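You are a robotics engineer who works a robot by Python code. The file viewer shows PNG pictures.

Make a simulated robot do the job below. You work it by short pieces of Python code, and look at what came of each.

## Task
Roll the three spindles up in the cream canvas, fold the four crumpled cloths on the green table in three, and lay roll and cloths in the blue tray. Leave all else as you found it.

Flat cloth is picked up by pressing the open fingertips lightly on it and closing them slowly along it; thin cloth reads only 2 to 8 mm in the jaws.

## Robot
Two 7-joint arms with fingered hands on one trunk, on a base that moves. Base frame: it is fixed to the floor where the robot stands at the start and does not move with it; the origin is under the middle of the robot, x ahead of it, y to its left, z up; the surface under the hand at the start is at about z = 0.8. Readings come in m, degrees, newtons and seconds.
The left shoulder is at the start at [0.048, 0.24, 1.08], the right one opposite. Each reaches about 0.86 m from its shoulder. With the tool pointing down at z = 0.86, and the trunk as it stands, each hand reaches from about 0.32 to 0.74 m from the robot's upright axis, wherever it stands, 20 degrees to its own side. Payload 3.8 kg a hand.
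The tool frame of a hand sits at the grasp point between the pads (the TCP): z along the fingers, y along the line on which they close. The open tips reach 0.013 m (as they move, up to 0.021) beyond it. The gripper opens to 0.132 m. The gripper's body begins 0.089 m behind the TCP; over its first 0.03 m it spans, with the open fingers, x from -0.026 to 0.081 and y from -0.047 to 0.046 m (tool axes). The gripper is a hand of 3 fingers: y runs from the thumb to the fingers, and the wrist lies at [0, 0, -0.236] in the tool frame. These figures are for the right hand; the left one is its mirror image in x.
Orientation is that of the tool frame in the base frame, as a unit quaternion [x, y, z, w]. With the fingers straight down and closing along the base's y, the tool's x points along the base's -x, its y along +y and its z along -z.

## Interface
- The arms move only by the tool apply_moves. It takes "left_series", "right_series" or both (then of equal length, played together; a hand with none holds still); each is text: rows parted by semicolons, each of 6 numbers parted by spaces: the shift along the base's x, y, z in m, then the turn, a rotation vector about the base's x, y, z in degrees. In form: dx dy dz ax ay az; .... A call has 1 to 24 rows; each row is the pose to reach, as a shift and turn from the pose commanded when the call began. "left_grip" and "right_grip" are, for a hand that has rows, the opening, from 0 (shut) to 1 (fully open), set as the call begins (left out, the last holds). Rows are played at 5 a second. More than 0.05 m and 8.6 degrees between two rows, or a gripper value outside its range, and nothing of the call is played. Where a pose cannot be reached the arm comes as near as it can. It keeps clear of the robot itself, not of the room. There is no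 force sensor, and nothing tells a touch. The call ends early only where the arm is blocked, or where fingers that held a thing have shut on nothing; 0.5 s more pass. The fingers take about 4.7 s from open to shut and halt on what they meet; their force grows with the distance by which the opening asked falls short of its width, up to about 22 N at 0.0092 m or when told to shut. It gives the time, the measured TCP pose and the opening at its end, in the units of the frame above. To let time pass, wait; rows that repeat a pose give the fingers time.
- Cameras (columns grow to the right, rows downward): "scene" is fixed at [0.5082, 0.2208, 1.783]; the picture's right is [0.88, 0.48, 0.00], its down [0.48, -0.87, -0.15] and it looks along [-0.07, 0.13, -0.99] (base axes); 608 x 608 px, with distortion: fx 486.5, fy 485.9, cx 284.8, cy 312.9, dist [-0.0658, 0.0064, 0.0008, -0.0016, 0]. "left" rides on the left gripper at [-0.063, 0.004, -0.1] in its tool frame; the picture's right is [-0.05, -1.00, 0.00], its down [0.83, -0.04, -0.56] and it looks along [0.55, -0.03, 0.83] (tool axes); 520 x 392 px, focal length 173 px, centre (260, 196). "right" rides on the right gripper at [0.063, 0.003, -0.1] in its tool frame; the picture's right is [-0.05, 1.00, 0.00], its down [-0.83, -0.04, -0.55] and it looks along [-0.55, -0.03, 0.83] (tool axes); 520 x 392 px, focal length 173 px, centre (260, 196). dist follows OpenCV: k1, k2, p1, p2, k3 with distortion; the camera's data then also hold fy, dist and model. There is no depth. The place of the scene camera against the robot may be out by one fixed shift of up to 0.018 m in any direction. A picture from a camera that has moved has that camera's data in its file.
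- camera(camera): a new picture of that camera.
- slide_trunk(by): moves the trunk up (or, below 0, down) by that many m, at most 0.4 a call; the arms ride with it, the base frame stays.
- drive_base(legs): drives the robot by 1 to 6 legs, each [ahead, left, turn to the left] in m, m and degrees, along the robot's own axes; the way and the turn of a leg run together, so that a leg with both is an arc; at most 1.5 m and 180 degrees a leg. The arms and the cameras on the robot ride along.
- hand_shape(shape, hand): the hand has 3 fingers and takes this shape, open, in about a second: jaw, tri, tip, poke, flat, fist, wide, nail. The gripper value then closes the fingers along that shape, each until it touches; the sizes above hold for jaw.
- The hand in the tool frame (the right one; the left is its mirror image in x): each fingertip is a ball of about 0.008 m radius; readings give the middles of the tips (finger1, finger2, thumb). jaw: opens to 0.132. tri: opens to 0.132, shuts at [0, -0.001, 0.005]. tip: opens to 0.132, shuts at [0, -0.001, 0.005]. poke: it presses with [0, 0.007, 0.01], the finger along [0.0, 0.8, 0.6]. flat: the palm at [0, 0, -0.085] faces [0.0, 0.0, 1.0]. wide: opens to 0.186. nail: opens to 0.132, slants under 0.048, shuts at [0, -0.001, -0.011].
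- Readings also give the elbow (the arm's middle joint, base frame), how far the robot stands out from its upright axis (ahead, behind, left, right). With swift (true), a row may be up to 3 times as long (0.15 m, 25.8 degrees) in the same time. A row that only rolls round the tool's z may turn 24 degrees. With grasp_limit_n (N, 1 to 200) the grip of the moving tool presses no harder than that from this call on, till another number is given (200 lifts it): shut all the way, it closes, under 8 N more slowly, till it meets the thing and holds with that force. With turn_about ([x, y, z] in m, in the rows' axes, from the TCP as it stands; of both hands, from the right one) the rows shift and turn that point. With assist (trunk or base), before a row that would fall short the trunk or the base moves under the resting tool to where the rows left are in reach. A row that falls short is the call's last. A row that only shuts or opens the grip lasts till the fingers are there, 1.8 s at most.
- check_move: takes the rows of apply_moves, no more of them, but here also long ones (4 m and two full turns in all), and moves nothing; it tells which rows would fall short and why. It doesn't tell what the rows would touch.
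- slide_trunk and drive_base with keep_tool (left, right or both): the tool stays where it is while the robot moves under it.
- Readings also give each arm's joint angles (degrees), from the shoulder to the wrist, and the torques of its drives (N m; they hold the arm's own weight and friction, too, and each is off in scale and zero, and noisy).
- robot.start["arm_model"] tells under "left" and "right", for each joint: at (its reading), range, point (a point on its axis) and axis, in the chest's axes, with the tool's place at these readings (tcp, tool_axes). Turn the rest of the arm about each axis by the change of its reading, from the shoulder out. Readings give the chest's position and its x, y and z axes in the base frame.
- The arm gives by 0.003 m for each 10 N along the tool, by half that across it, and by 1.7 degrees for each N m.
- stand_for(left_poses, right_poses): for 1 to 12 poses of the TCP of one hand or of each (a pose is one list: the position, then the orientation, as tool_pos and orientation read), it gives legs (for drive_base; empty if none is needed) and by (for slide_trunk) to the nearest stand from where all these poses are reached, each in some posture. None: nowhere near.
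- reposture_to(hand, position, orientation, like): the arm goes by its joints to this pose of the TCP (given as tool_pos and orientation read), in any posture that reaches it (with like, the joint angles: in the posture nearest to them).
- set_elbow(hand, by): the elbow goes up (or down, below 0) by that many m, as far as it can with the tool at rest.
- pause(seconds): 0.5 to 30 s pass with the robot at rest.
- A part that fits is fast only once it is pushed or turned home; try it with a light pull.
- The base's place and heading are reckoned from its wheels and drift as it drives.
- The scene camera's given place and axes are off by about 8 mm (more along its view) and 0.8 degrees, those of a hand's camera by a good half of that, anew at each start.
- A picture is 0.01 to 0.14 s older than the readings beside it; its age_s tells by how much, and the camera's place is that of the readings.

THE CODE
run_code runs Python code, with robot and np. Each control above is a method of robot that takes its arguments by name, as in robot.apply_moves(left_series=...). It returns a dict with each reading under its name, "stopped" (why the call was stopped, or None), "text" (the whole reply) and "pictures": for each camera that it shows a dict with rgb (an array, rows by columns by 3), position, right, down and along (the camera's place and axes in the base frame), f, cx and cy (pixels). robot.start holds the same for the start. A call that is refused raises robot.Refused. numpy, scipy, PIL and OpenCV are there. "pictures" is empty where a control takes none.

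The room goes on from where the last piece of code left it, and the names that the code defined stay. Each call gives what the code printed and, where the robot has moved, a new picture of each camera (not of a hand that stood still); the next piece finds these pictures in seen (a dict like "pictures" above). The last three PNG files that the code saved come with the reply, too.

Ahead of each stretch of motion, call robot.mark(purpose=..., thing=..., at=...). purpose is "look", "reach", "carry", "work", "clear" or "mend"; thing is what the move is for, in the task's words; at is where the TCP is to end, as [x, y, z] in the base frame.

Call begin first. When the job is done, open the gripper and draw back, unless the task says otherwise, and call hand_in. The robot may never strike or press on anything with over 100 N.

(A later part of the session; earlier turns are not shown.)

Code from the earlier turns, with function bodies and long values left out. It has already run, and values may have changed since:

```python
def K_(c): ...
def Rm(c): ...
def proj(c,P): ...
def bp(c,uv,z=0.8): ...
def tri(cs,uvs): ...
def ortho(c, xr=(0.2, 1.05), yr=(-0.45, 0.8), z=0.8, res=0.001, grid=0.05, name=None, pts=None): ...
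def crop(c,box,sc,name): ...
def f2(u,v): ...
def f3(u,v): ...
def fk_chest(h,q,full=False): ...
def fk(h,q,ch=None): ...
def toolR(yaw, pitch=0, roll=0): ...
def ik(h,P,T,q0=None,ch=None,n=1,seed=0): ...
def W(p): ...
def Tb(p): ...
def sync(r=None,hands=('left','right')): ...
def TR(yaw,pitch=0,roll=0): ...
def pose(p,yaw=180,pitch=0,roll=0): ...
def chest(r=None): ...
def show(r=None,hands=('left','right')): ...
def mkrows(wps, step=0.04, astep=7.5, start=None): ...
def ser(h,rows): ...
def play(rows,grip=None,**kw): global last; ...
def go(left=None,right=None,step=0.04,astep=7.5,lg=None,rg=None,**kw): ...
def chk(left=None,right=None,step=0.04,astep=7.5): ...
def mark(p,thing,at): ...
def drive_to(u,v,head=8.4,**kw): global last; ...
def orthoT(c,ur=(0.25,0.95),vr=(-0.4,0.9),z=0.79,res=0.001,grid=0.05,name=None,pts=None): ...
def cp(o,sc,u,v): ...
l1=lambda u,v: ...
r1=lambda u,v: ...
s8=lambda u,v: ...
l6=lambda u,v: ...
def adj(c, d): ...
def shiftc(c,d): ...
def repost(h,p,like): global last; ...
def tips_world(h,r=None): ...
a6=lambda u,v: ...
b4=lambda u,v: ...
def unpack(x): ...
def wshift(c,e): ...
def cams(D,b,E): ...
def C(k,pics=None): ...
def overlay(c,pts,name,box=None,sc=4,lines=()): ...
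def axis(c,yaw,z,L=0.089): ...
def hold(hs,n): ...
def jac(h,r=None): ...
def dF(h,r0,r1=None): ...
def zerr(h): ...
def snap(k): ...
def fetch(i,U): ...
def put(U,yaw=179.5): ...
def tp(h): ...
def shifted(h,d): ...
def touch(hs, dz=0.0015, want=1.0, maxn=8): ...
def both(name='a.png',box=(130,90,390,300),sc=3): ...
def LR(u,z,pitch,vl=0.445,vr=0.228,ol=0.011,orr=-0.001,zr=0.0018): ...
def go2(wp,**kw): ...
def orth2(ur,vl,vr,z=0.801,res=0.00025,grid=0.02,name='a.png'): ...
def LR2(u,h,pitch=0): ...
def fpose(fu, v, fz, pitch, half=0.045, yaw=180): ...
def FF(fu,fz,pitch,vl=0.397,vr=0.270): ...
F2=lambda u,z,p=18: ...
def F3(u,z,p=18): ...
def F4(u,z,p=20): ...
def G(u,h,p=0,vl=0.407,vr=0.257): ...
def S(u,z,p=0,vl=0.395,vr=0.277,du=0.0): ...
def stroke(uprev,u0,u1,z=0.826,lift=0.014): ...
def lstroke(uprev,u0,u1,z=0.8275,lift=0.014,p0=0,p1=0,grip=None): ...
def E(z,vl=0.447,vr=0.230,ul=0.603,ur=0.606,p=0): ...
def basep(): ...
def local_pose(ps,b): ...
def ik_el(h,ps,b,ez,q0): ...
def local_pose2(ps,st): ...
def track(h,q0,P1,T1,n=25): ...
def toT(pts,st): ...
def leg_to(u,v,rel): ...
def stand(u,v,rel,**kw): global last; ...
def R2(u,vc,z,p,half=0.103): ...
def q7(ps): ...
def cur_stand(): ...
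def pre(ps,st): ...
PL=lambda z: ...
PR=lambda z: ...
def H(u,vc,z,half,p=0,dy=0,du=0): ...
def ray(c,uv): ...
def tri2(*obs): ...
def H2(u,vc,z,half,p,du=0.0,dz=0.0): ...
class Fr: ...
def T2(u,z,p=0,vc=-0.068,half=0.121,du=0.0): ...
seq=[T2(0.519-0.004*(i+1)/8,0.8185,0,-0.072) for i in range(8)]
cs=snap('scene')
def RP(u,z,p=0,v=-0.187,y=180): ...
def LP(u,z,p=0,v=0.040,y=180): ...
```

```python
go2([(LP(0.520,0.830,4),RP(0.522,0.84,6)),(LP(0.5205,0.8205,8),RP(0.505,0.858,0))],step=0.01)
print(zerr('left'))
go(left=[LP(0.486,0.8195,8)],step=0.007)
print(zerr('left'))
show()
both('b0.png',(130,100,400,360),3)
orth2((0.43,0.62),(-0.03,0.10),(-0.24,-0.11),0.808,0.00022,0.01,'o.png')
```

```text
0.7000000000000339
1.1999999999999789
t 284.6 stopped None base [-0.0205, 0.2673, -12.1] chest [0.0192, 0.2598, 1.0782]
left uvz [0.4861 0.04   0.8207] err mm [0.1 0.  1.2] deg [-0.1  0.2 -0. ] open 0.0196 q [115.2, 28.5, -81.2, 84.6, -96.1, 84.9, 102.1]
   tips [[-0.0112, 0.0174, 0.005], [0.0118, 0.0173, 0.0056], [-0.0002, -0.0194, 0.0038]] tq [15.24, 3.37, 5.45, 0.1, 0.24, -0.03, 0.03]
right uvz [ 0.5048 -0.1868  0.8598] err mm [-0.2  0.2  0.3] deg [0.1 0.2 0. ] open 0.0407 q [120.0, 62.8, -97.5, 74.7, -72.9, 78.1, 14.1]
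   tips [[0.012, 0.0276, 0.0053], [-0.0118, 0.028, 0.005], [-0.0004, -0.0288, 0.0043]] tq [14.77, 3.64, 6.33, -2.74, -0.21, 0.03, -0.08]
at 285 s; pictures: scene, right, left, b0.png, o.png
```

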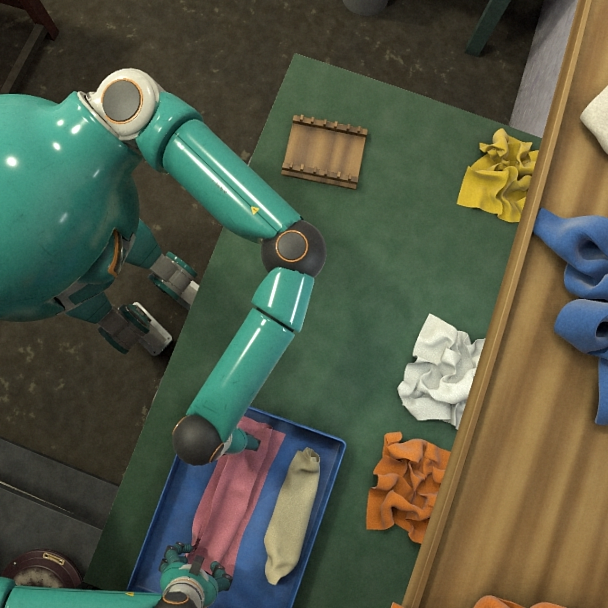

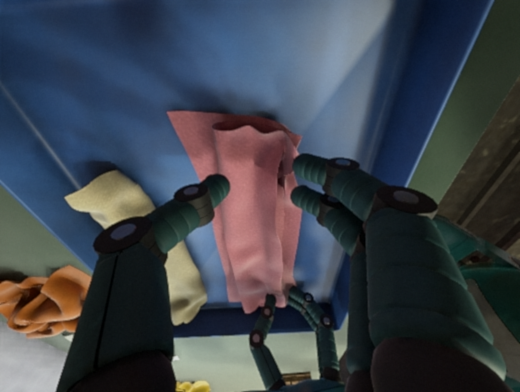

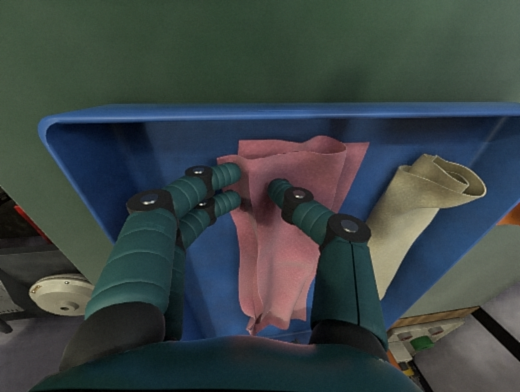

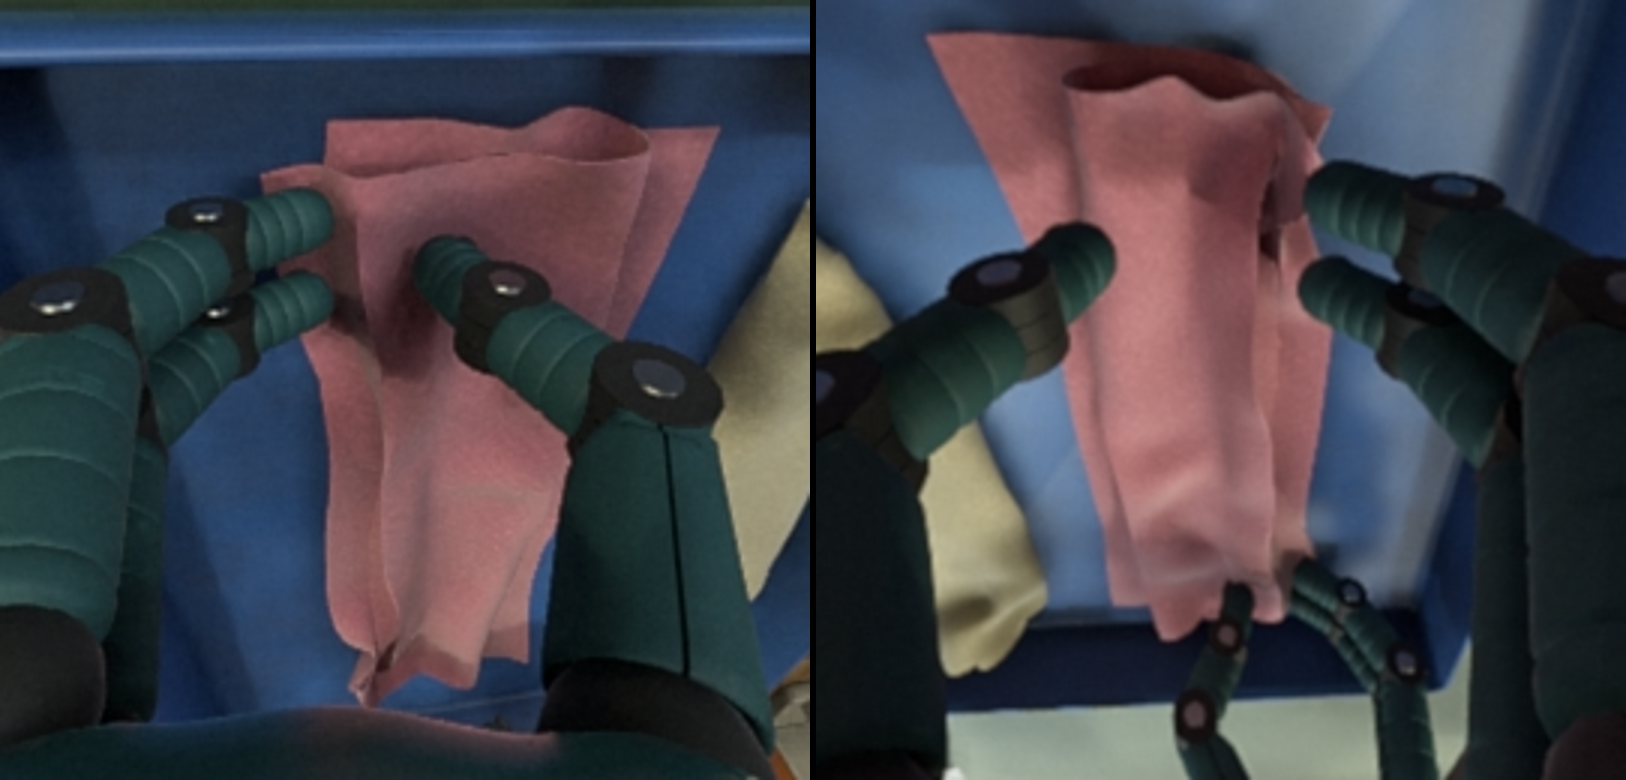

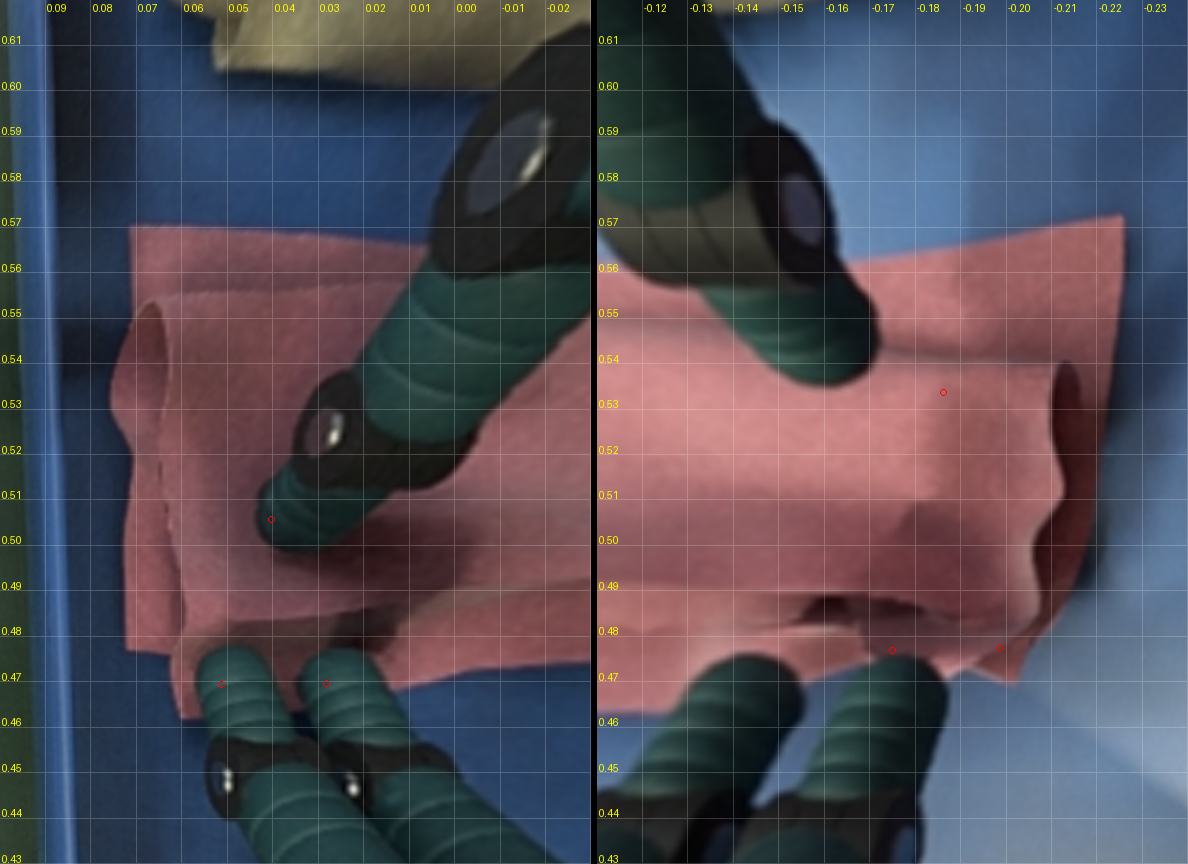

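```python
mark('mend','pink cloth',W([0.50,-0.187,0.822]))
seq=[(LP(0.486,0.83,8),RP(0.507,0.856,-2)),(LP(0.488,0.845,6),RP(0.509,0.851,-4)),(LP(0.49,0.862,4),RP(0.511,0.845,-6)),(LP(0.492,0.878,2),RP(0.512,0.838,-6)),(LP(0.494,0.89,0),RP(0.512,0.831,-6)),(LP(0.495,0.90,0),RP(0.512,0.825,-6)),(LP(0.495,0.905,0),RP(0.512,0.8195,-6))]
play({'left':[a for a,b in seq],'right':[b for a,b in seq]},{'right':0.11})
print(zerr('right')); show()
orth2((0.43,0.62),(-0.03,0.10),(-0.24,-0.11),0.81,0.00022,0.01,'o.png')
```

```text
1.4000000000000679
t 286.6 stopped None base [-0.0205, 0.2673, -12.1] chest [0.0191, 0.2599, 1.0782]
left uvz [0.4945 0.04   0.9055] err mm [-0.5 -0.   0.5] deg [ 0.   0.  -0.1] open 0.0196 q [120.4, 30.3, -74.1, 76.5, -84.3, 92.9, 93.1]
   tips [[-0.0117, 0.0183, 0.0052], [0.0121, 0.0194, 0.0063], [-0.0002, -0.0194, 0.0038]] tq [17.34, 4.8, 6.3, -0.15, 0.09, 0.07, 0.09]
right uvz [ 0.5121 -0.1865  0.8224] err mm [0.1 0.5 1.4] deg [-0.2  0.2 -0. ] open 0.0144 q [116.3, 55.1, -98.2, 63.5, -71.6, 81.4, 9.7]
   tips [[0.0125, 0.015, 0.0054], [-0.0113, 0.0145, 0.0051], [-0.0003, -0.0163, 0.0038]] tq [14.1, 5.15, 5.03, -2.3, -0.26, 0.11, -0.02]
at 287 s; pictures: scene, right, left, o.png
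```

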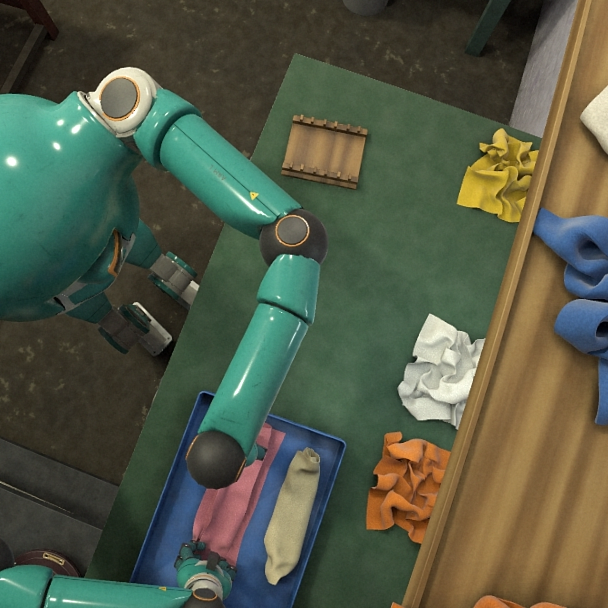

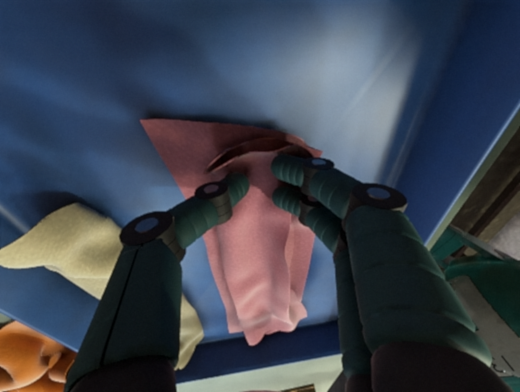

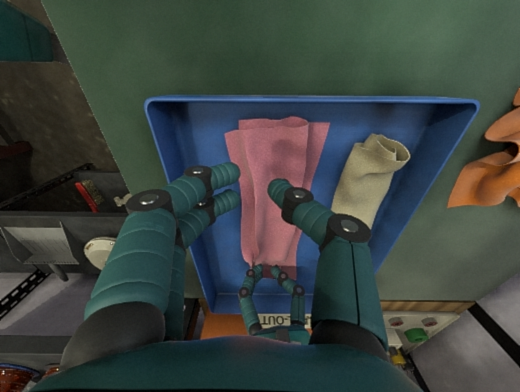

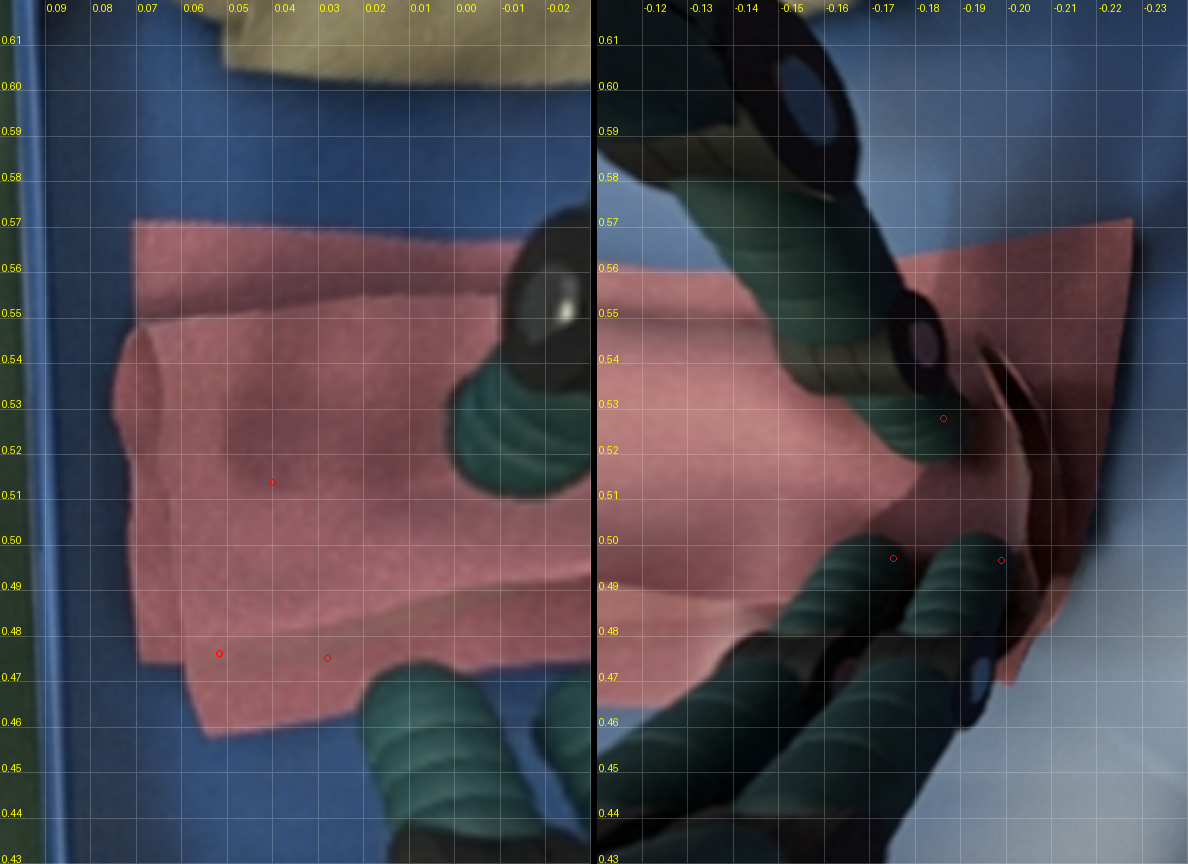

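```python
n=7
seq=[RP(0.512-0.0165*(i+1)/n,0.8195-0.0012*((i+1)/n)**2,-6+5.5*(i+1)/n) for i in range(n)]
play({'right':seq},{'right':0.37})
print(zerr('right')); show()
orth2((0.43,0.62),(-0.03,0.10),(-0.24,-0.11),0.81,0.00022,0.01,'o.png')
```

```text
1.1999999999999789
t 288.4 stopped None base [-0.0205, 0.2673, -12.1] chest [0.0192, 0.2598, 1.0782]
left uvz [0.4946 0.0401 0.9052] err mm [-0.4  0.1  0.2] deg [ 0.   0.  -0.1] open 0.0196 q [120.4, 30.3, -74.2, 76.6, -84.3, 92.9, 93.1]
   tips [[-0.0117, 0.0183, 0.0052], [0.0121, 0.0194, 0.0063], [-0.0002, -0.0194, 0.0038]] tq [17.2, 4.26, 6.17, -0.41, -0.01, 0.04, 0.05]
right uvz [ 0.4952 -0.1868  0.821 ] err mm [-0.3  0.2  1.2] deg [-0.1 -0.1  0.1] open 0.0481 q [116.3, 63.1, -98.0, 77.3, -75.1, 74.0, 15.5]
   tips [[0.0124, 0.0314, 0.0068], [-0.0119, 0.0309, 0.0049], [0.0001, -0.0338, 0.0045]] tq [13.47, 4.19, 5.27, -2.07, -0.26, 0.1, -0.05]
at 288 s; pictures: scene, right, o.png
```

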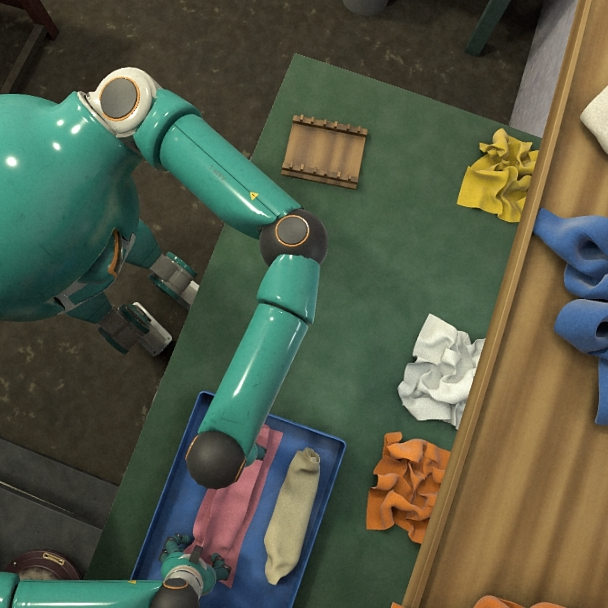

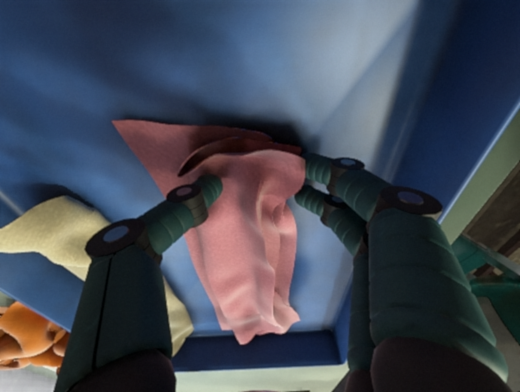

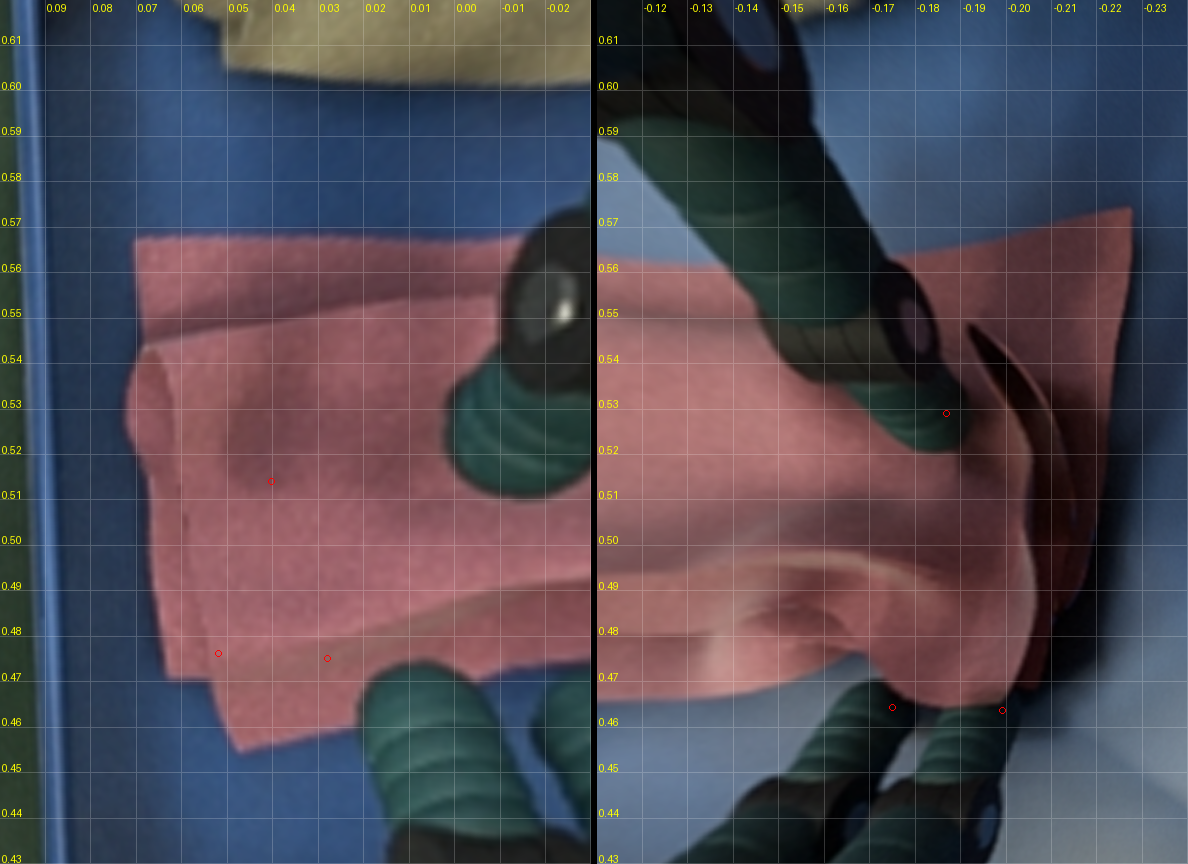

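```python
crop(snap('right'),(150,110,350,290),6,'r.png')
crop(snap('left'),(210,220,330,330),8,'l.png')
```

```text
at 288 s; pictures: r.png, l.png
```

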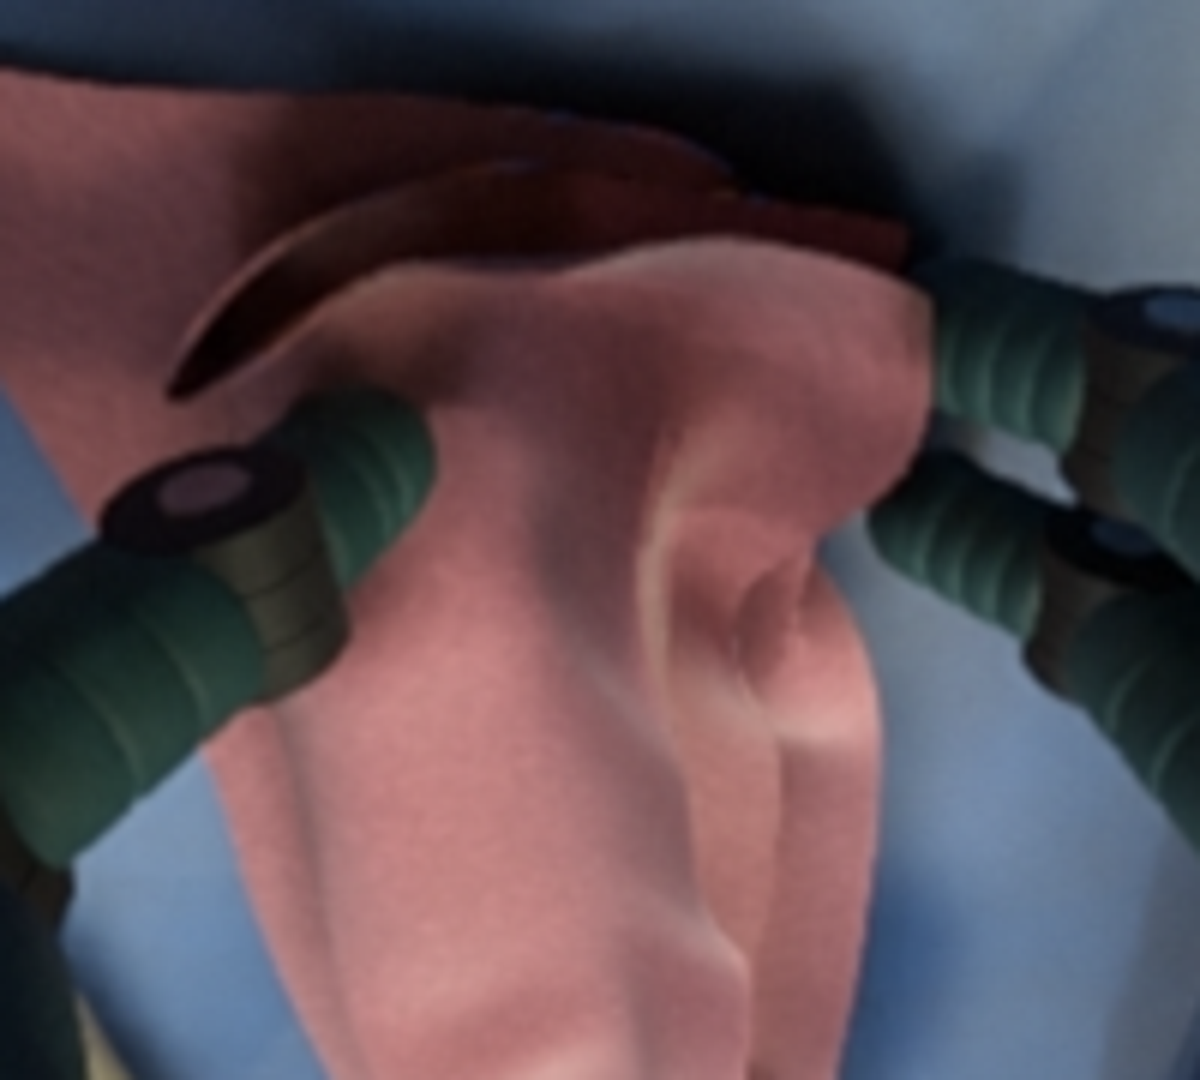

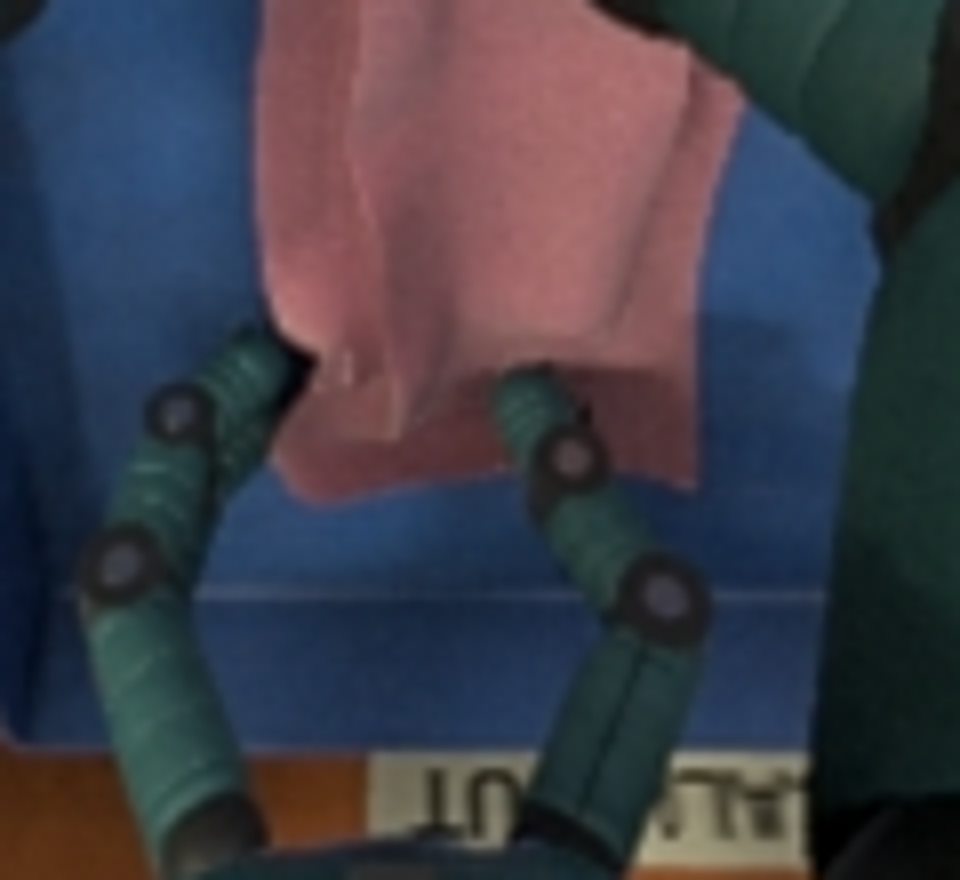

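```python
mark('clear','pink cloth',W([0.50,-0.15,0.91]))
go(right=[RP(0.492,0.8235,0),RP(0.484,0.829,0),RP(0.482,0.85,0),RP(0.49,0.90,2)],step=0.012)
orth2((0.43,0.62),(-0.03,0.10),(-0.24,-0.11),0.81,0.00022,0.01,'o.png')
ST=(0.11,0.30,0)
mark('reach','white cloth',W([0.68,0.30,0.915]))
go(left=[pre(pose([0.68,0.375,0.915],180,6),ST)],right=[pre(pose([0.68,0.215,0.915],180,6),ST)],step=0.035,astep=6,lg=0.17,rg=0.17)
r=stand(*ST)
show()
cs=snap('scene')
orthoT(cs,(0.42,0.70),(-0.28,0.12),0.808,0.0004,0.02,'s.png')
orth2((0.70,0.86),(0.29,0.45),(0.15,0.31),0.803,0.0002,0.02,'o2.png')
```

```text
t 294.0 stopped None base [0.066, 0.3154, 8.1] chest [0.1053, 0.3191, 1.0772]
left uvz [0.6806 0.3698 0.9151] err mm [0. 0. 0.] deg [0. 0. 0.] open 0.0226 q [117.4, 48.7, -74.1, 87.3, -87.7, 90.6, 64.6]
   tips [[-0.012, 0.0185, 0.005], [0.0121, 0.0194, 0.0063], [0.0002, -0.0209, 0.004]] tq [16.82, 4.11, 6.53, -0.49, -0.08, -0.02, 0.06]
right uvz [0.6795 0.2097 0.9151] err mm [0. 0. 0.] deg [0. 0. 0.] open 0.0226 q [132.0, 51.6, -97.4, 88.6, -74.3, 76.0, 61.6]
   tips [[0.0123, 0.0193, 0.0052], [-0.0122, 0.0196, 0.0048], [0.0009, -0.0205, 0.0042]] tq [14.16, 3.33, 6.54, -2.9, -0.14, 0.07, -0.15]
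at 294 s; pictures: scene, right, left, o.png, s.png, o2.png
```

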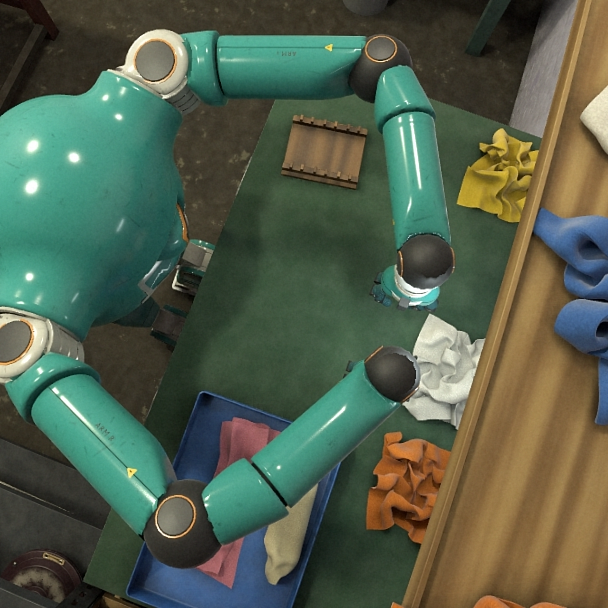

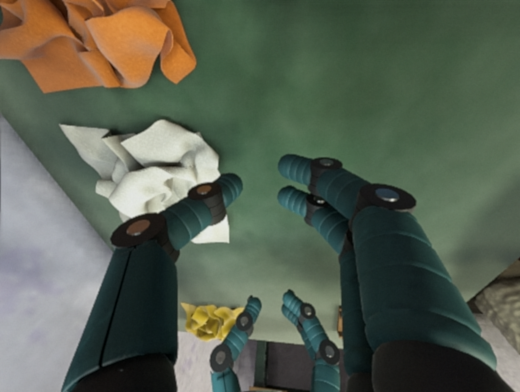

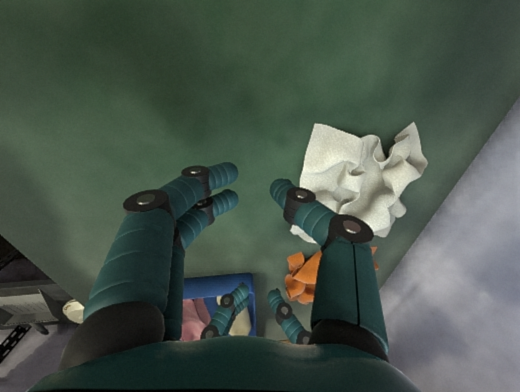

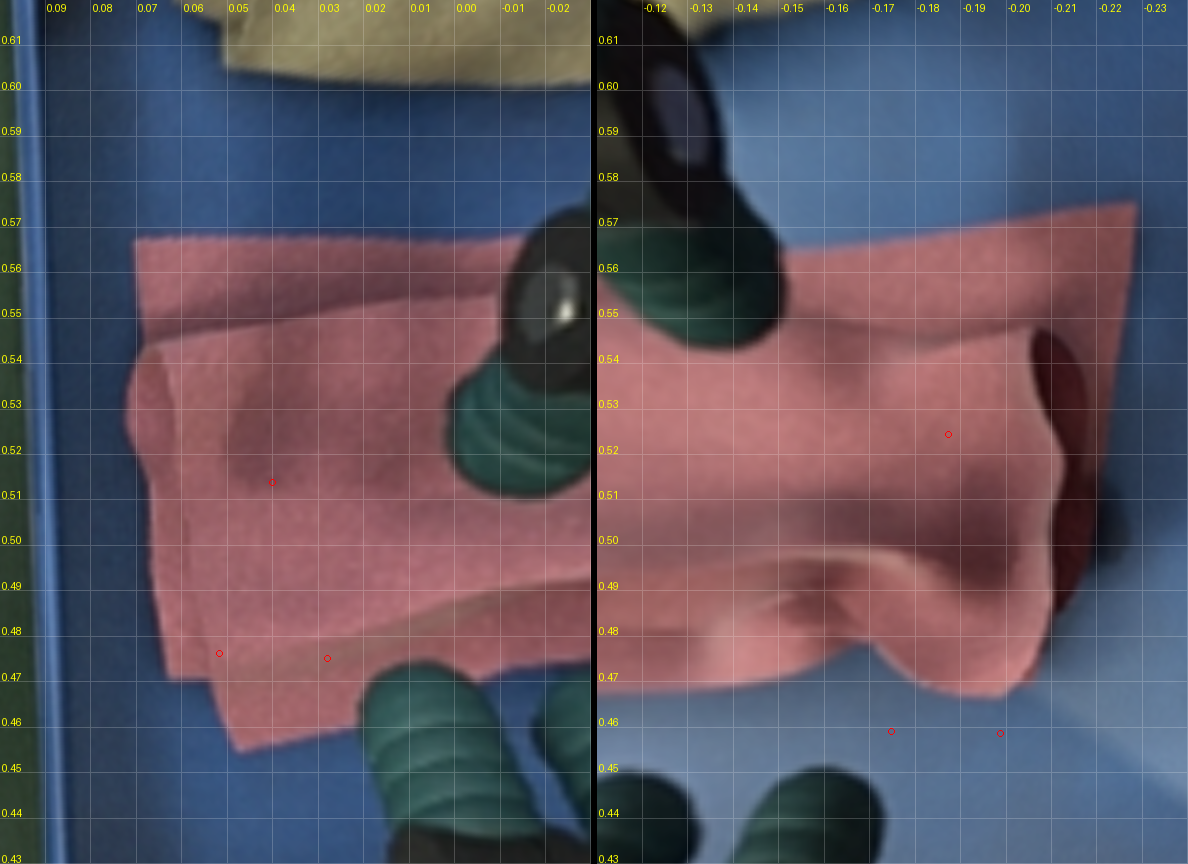

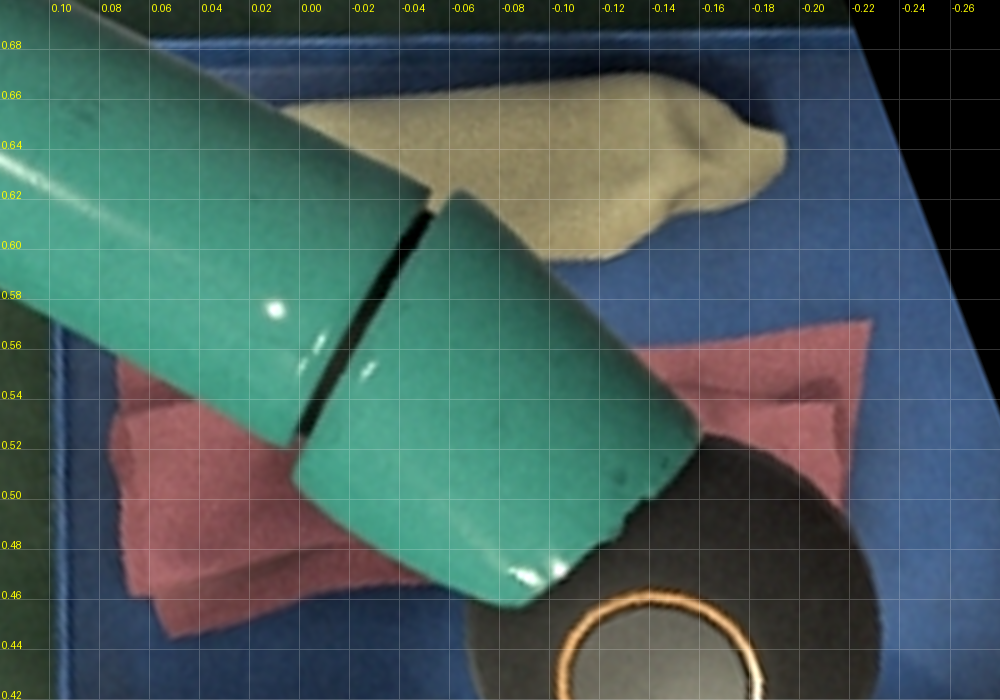

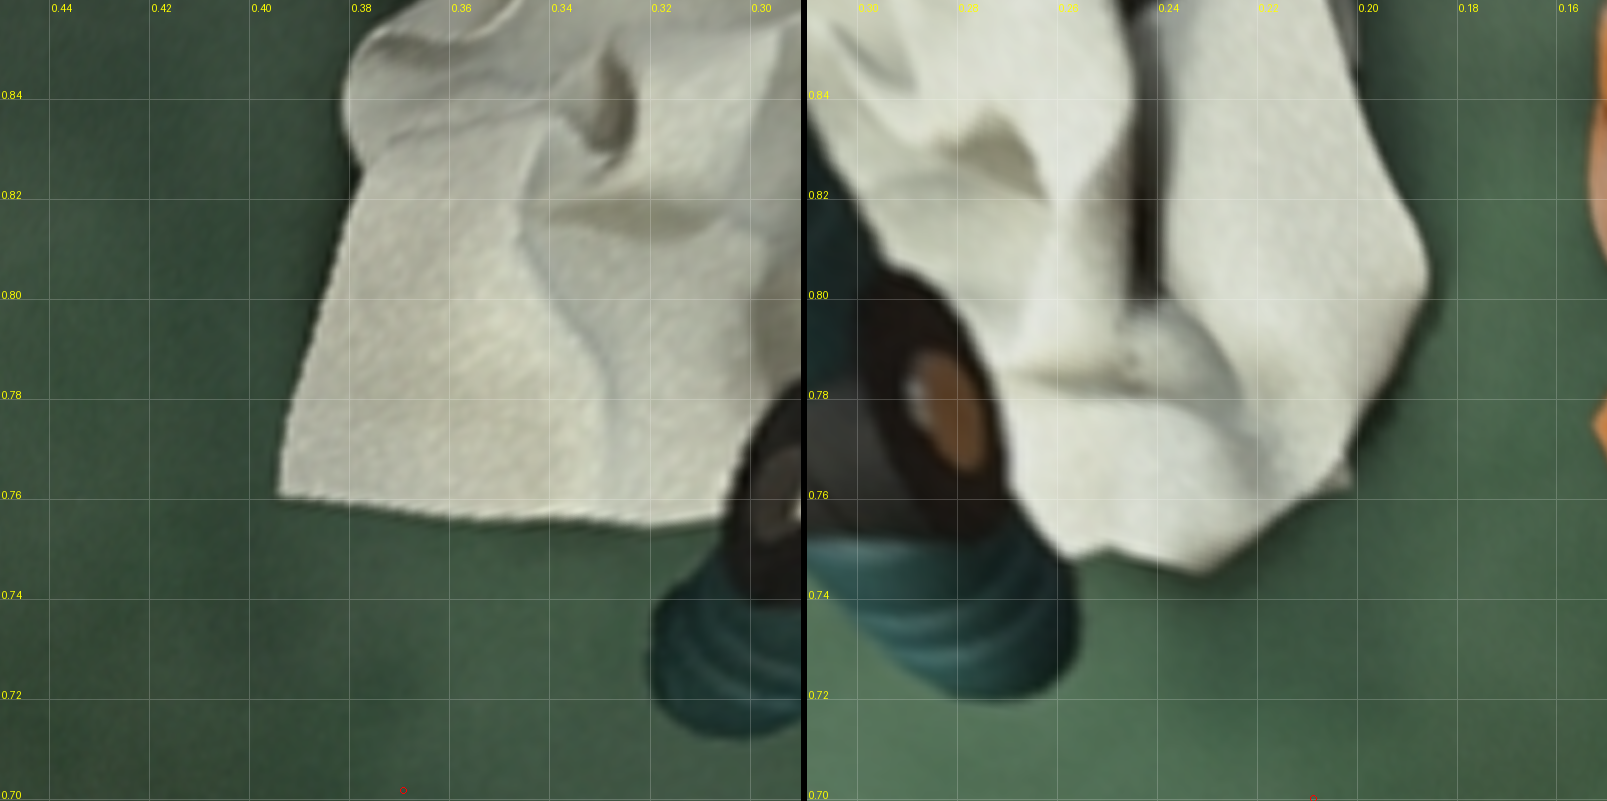

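```python
PL=lambda z:pose([0.781,0.3695,z],171,0)
chk(left=[PL(0.84),PL(0.8125)])
mark('reach','white cloth',W([0.781,0.3695,0.813]))
go(left=[pose([0.73,0.37,0.866],175,2),PL(0.84),PL(0.826),PL(0.819),PL(0.8128)],step=0.018)
print(zerr('left')); show()
orth2((0.72,0.84),(0.31,0.43),(0.15,0.27),0.802,0.00018,0.02,'o.png')
```

```text
5 rows: every row is in reach
left fingertips at the last pose, as now bent (base frame): [[0.699, 0.491, 0.808], [0.699, 0.467, 0.807], [0.739, 0.479, 0.809]]
1.8000000000000238
t 296.2 stopped None base [0.0662, 0.3155, 8.1] chest [0.1049, 0.3189, 1.0773]
left uvz [0.7809 0.3693 0.8146] err mm [-0.1 -0.2  1.8] deg [ 0.1 -0.2  0.1] open 0.0229 q [112.4, 27.1, -77.3, 38.5, -89.0, 86.1, 27.0]
   tips [[-0.012, 0.0185, 0.005], [0.0125, 0.0199, 0.0051], [-0.0001, -0.0202, 0.0038]] tq [17.37, 3.61, 3.46, 0.05, 0.0, -0.34, 0.05]
right uvz [0.6791 0.2098 0.9155] err mm [-0.4  0.2  0.4] deg [0. 0. 0.] open 0.0226 q [132.0, 51.6, -97.4, 88.6, -74.3, 76.0, 61.6]
   tips [[0.0123, 0.0193, 0.0052], [-0.0122, 0.0196, 0.0048], [0.0009, -0.0205, 0.0042]] tq [14.17, 4.03, 6.33, -3.51, -0.27, -0.02, -0.19]
at 296 s; pictures: scene, left, o.png
```

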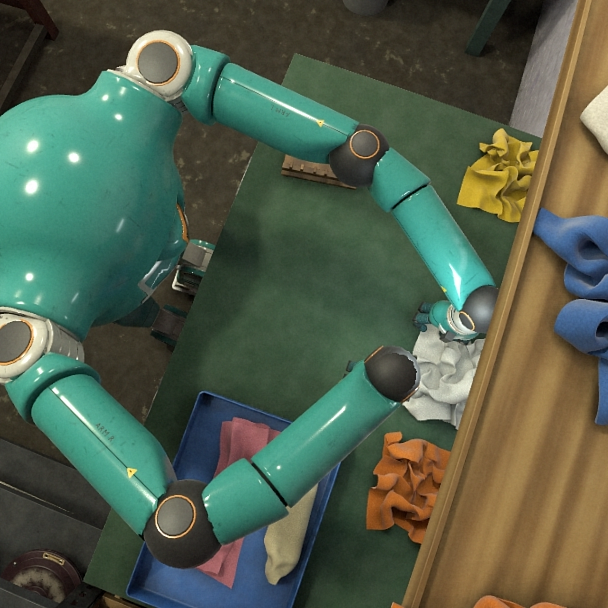

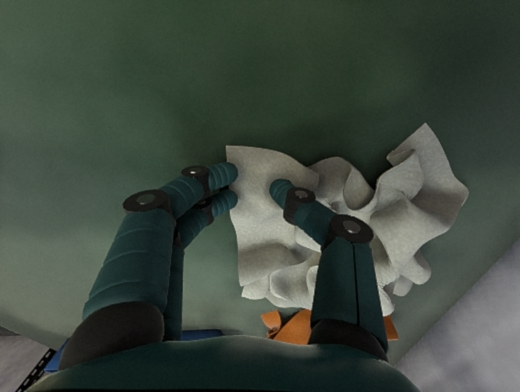

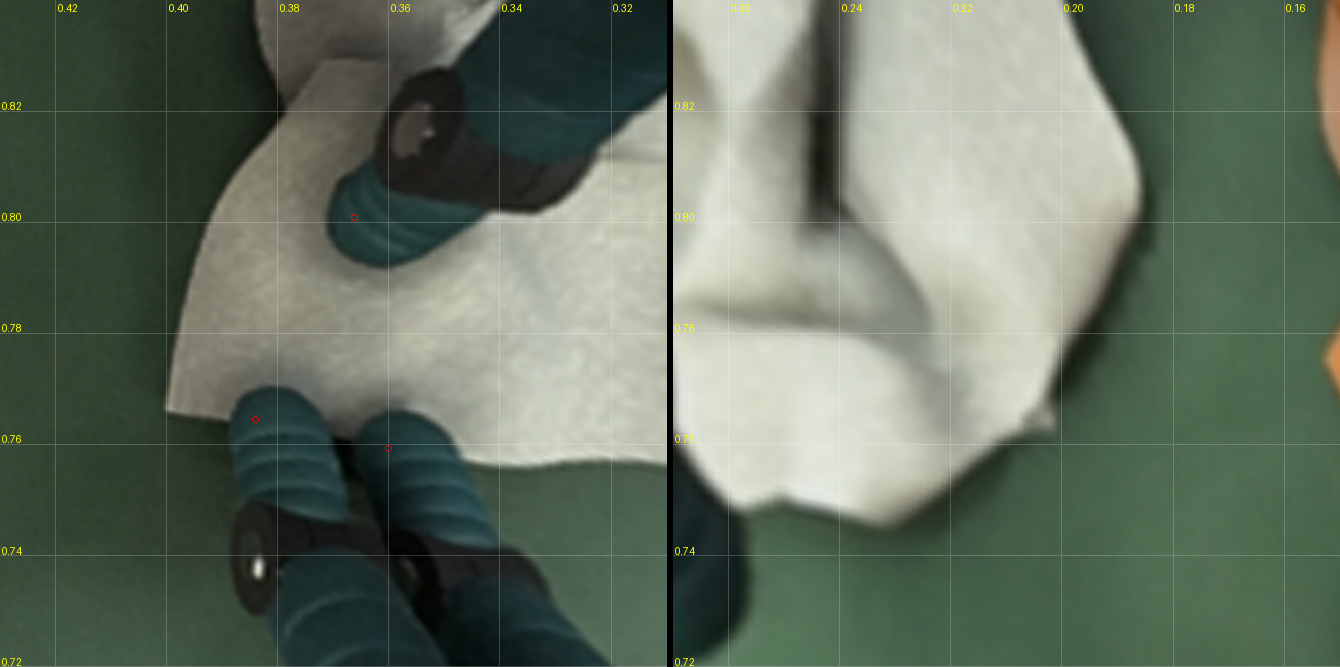

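```python
PL2=lambda z:pose([0.7855,0.3705,z],171,0)
chk(left=[PL2(0.8125)])
play({'left':[PL(0.818),PL2(0.818),PL2(0.8125)]})
print(zerr('left'))
mark('work','white cloth',W([0.7855,0.3705,0.813]))
play({'left':[PL2(0.8125)]*7},{'left':0})
go(left=[pose([0.778,0.375,0.838],172,0)],step=0.009)
show()
both('b0.png',(150,100,390,330),4)
```

```text
1 rows: every row is in reach
left fingertips at the last pose, as now bent (base frame): [[0.703, 0.493, 0.808], [0.702, 0.469, 0.808], [0.742, 0.48, 0.809]]
2.0000000000000018
t 301.6 stopped None base [0.0662, 0.3155, 8.1] chest [0.1053, 0.3189, 1.0772]
left uvz [0.7774 0.3741 0.8381] err mm [-0.6 -0.9  0.1] deg [0.  0.2 0.1] open 0.0 q [113.9, 29.7, -76.7, 42.1, -88.2, 88.3, 29.5]
   tips [[-0.0117, 0.0056, 0.0056], [0.0121, 0.0052, 0.0057], [-0.0001, -0.0051, 0.0042]] tq [19.56, 4.67, 4.08, 0.32, -0.03, -0.01, 0.1]
right uvz [0.6795 0.2096 0.9153] err mm [-0.  -0.1  0.2] deg [0. 0. 0.] open 0.0226 q [132.0, 51.6, -97.4, 88.6, -74.3, 76.1, 61.6]
   tips [[0.0123, 0.0193, 0.0052], [-0.0122, 0.0196, 0.0048], [0.0009, -0.0205, 0.0042]] tq [14.25, 2.76, 6.33, -3.11, -0.23, 0.03, -0.08]
at 302 s; pictures: scene, left, b0.png
```

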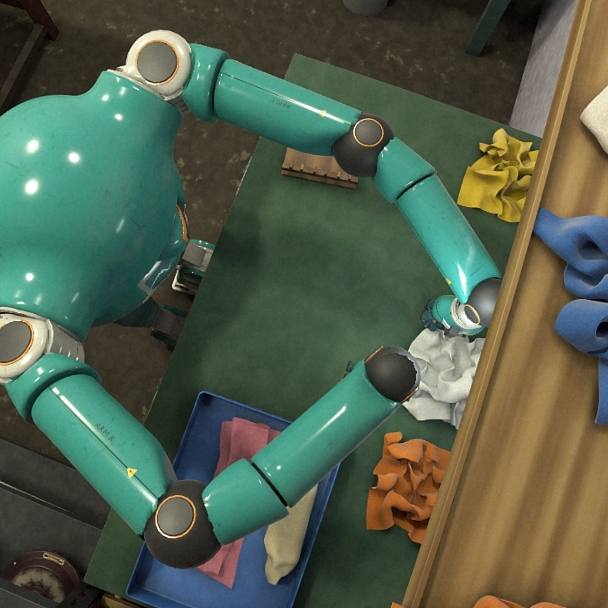

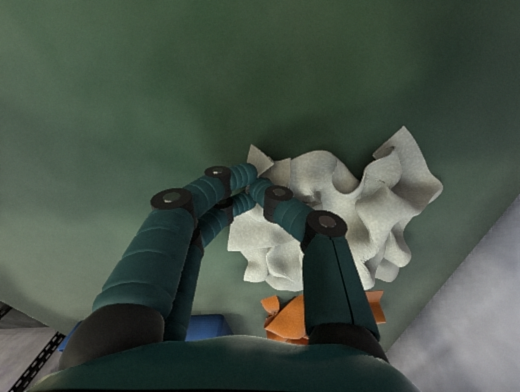

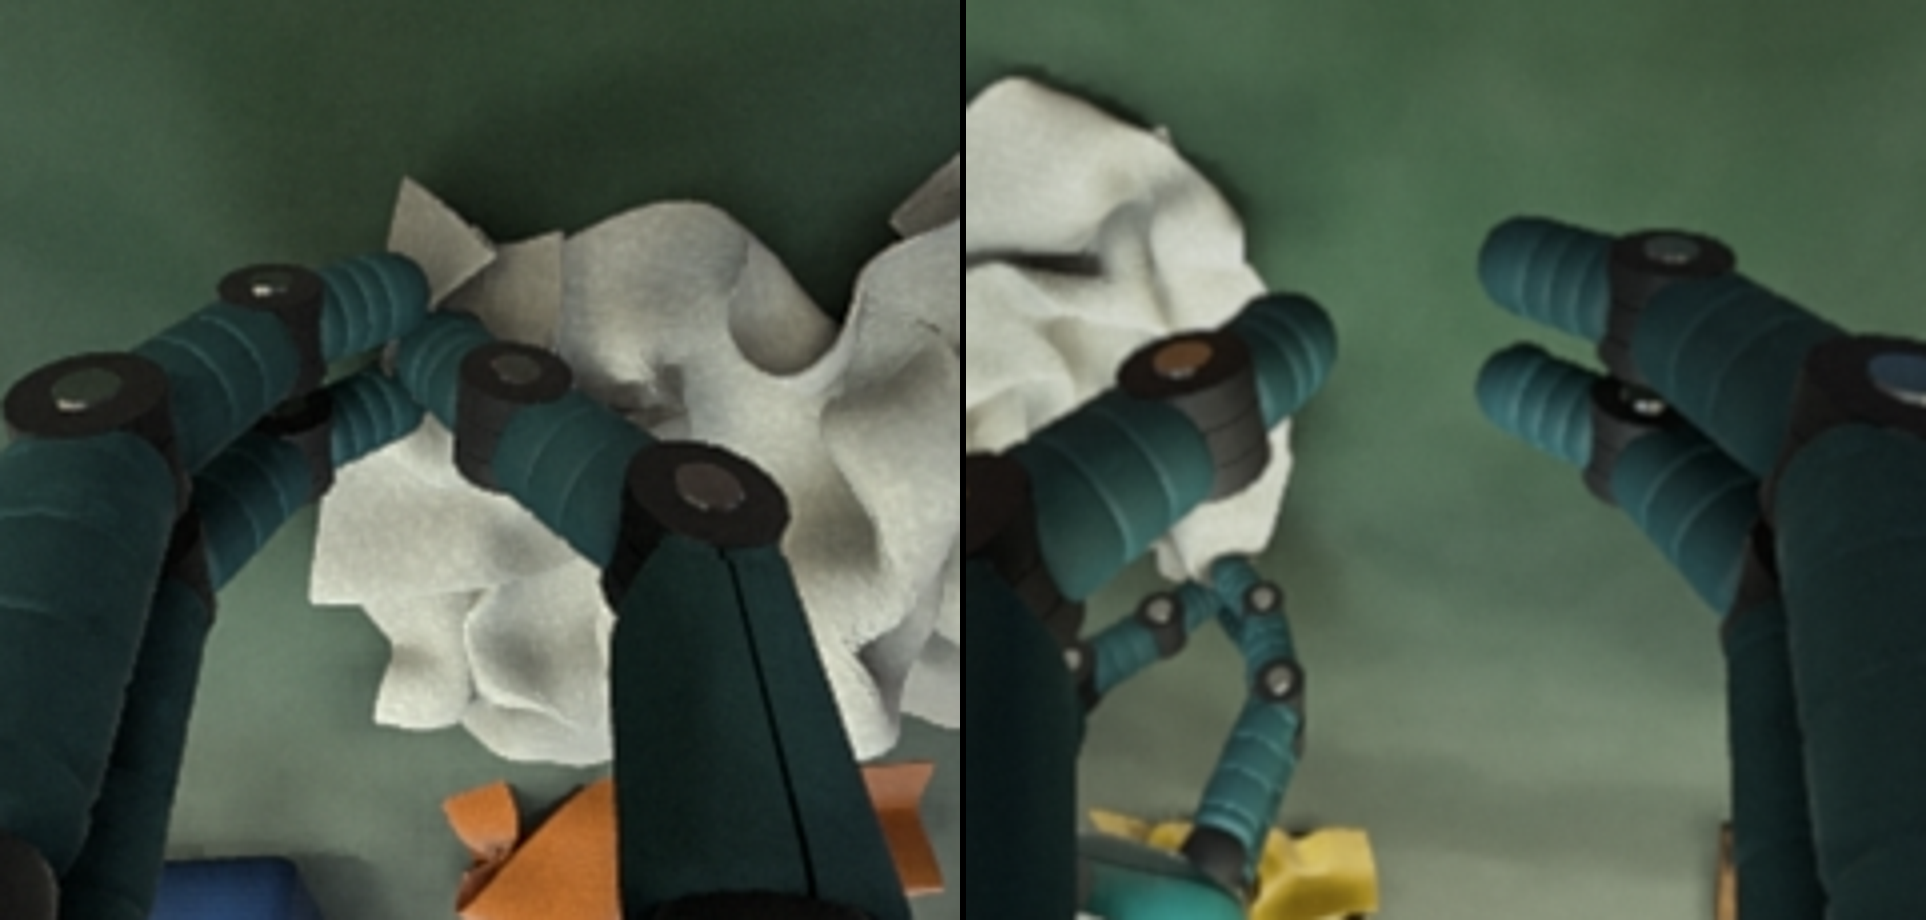

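```python
mark('work','white cloth',W([0.65,0.50,0.86]))
go(left=[pose([0.735,0.43,0.855],182,3),pose([0.655,0.50,0.865],192,5)],step=0.025)
show()
cs=snap('scene')
orthoT(cs,(0.58,0.90),(0.12,0.56),0.803,0.0004,0.02,'s.png')
crop(snap('right'),(40,80,300,330),4,'r.png')
orth2((0.66,0.86),(0.29,0.45),(0.15,0.35),0.803,0.00025,0.02,'o2.png')
```

```text
t 303.7 stopped None base [0.0662, 0.3155, 8.1] chest [0.1052, 0.3188, 1.0772]
left uvz [0.6538 0.4991 0.8655] err mm [-1.2 -0.9  0.5] deg [-0.2 -0.   0.1] open 0.0 q [106.5, 68.9, -73.4, 102.3, -89.3, 84.6, 70.4]
   tips [[-0.0117, 0.0056, 0.0056], [0.0121, 0.0052, 0.0057], [-0.0001, -0.0051, 0.0042]] tq [13.72, 4.09, 6.56, -0.65, 0.01, 0.06, 0.03]
right uvz [0.6795 0.2095 0.9152] err mm [-0.  -0.2  0.1] deg [0.1 0.1 0. ] open 0.0226 q [132.0, 51.6, -97.4, 88.6, -74.3, 76.0, 61.6]
   tips [[0.0123, 0.0193, 0.0052], [-0.0122, 0.0196, 0.0048], [0.0009, -0.0205, 0.0042]] tq [14.63, 3.04, 6.55, -3.55, -0.23, 0.07, -0.08]
at 304 s; pictures: scene, left, s.png, r.png, o2.png
```

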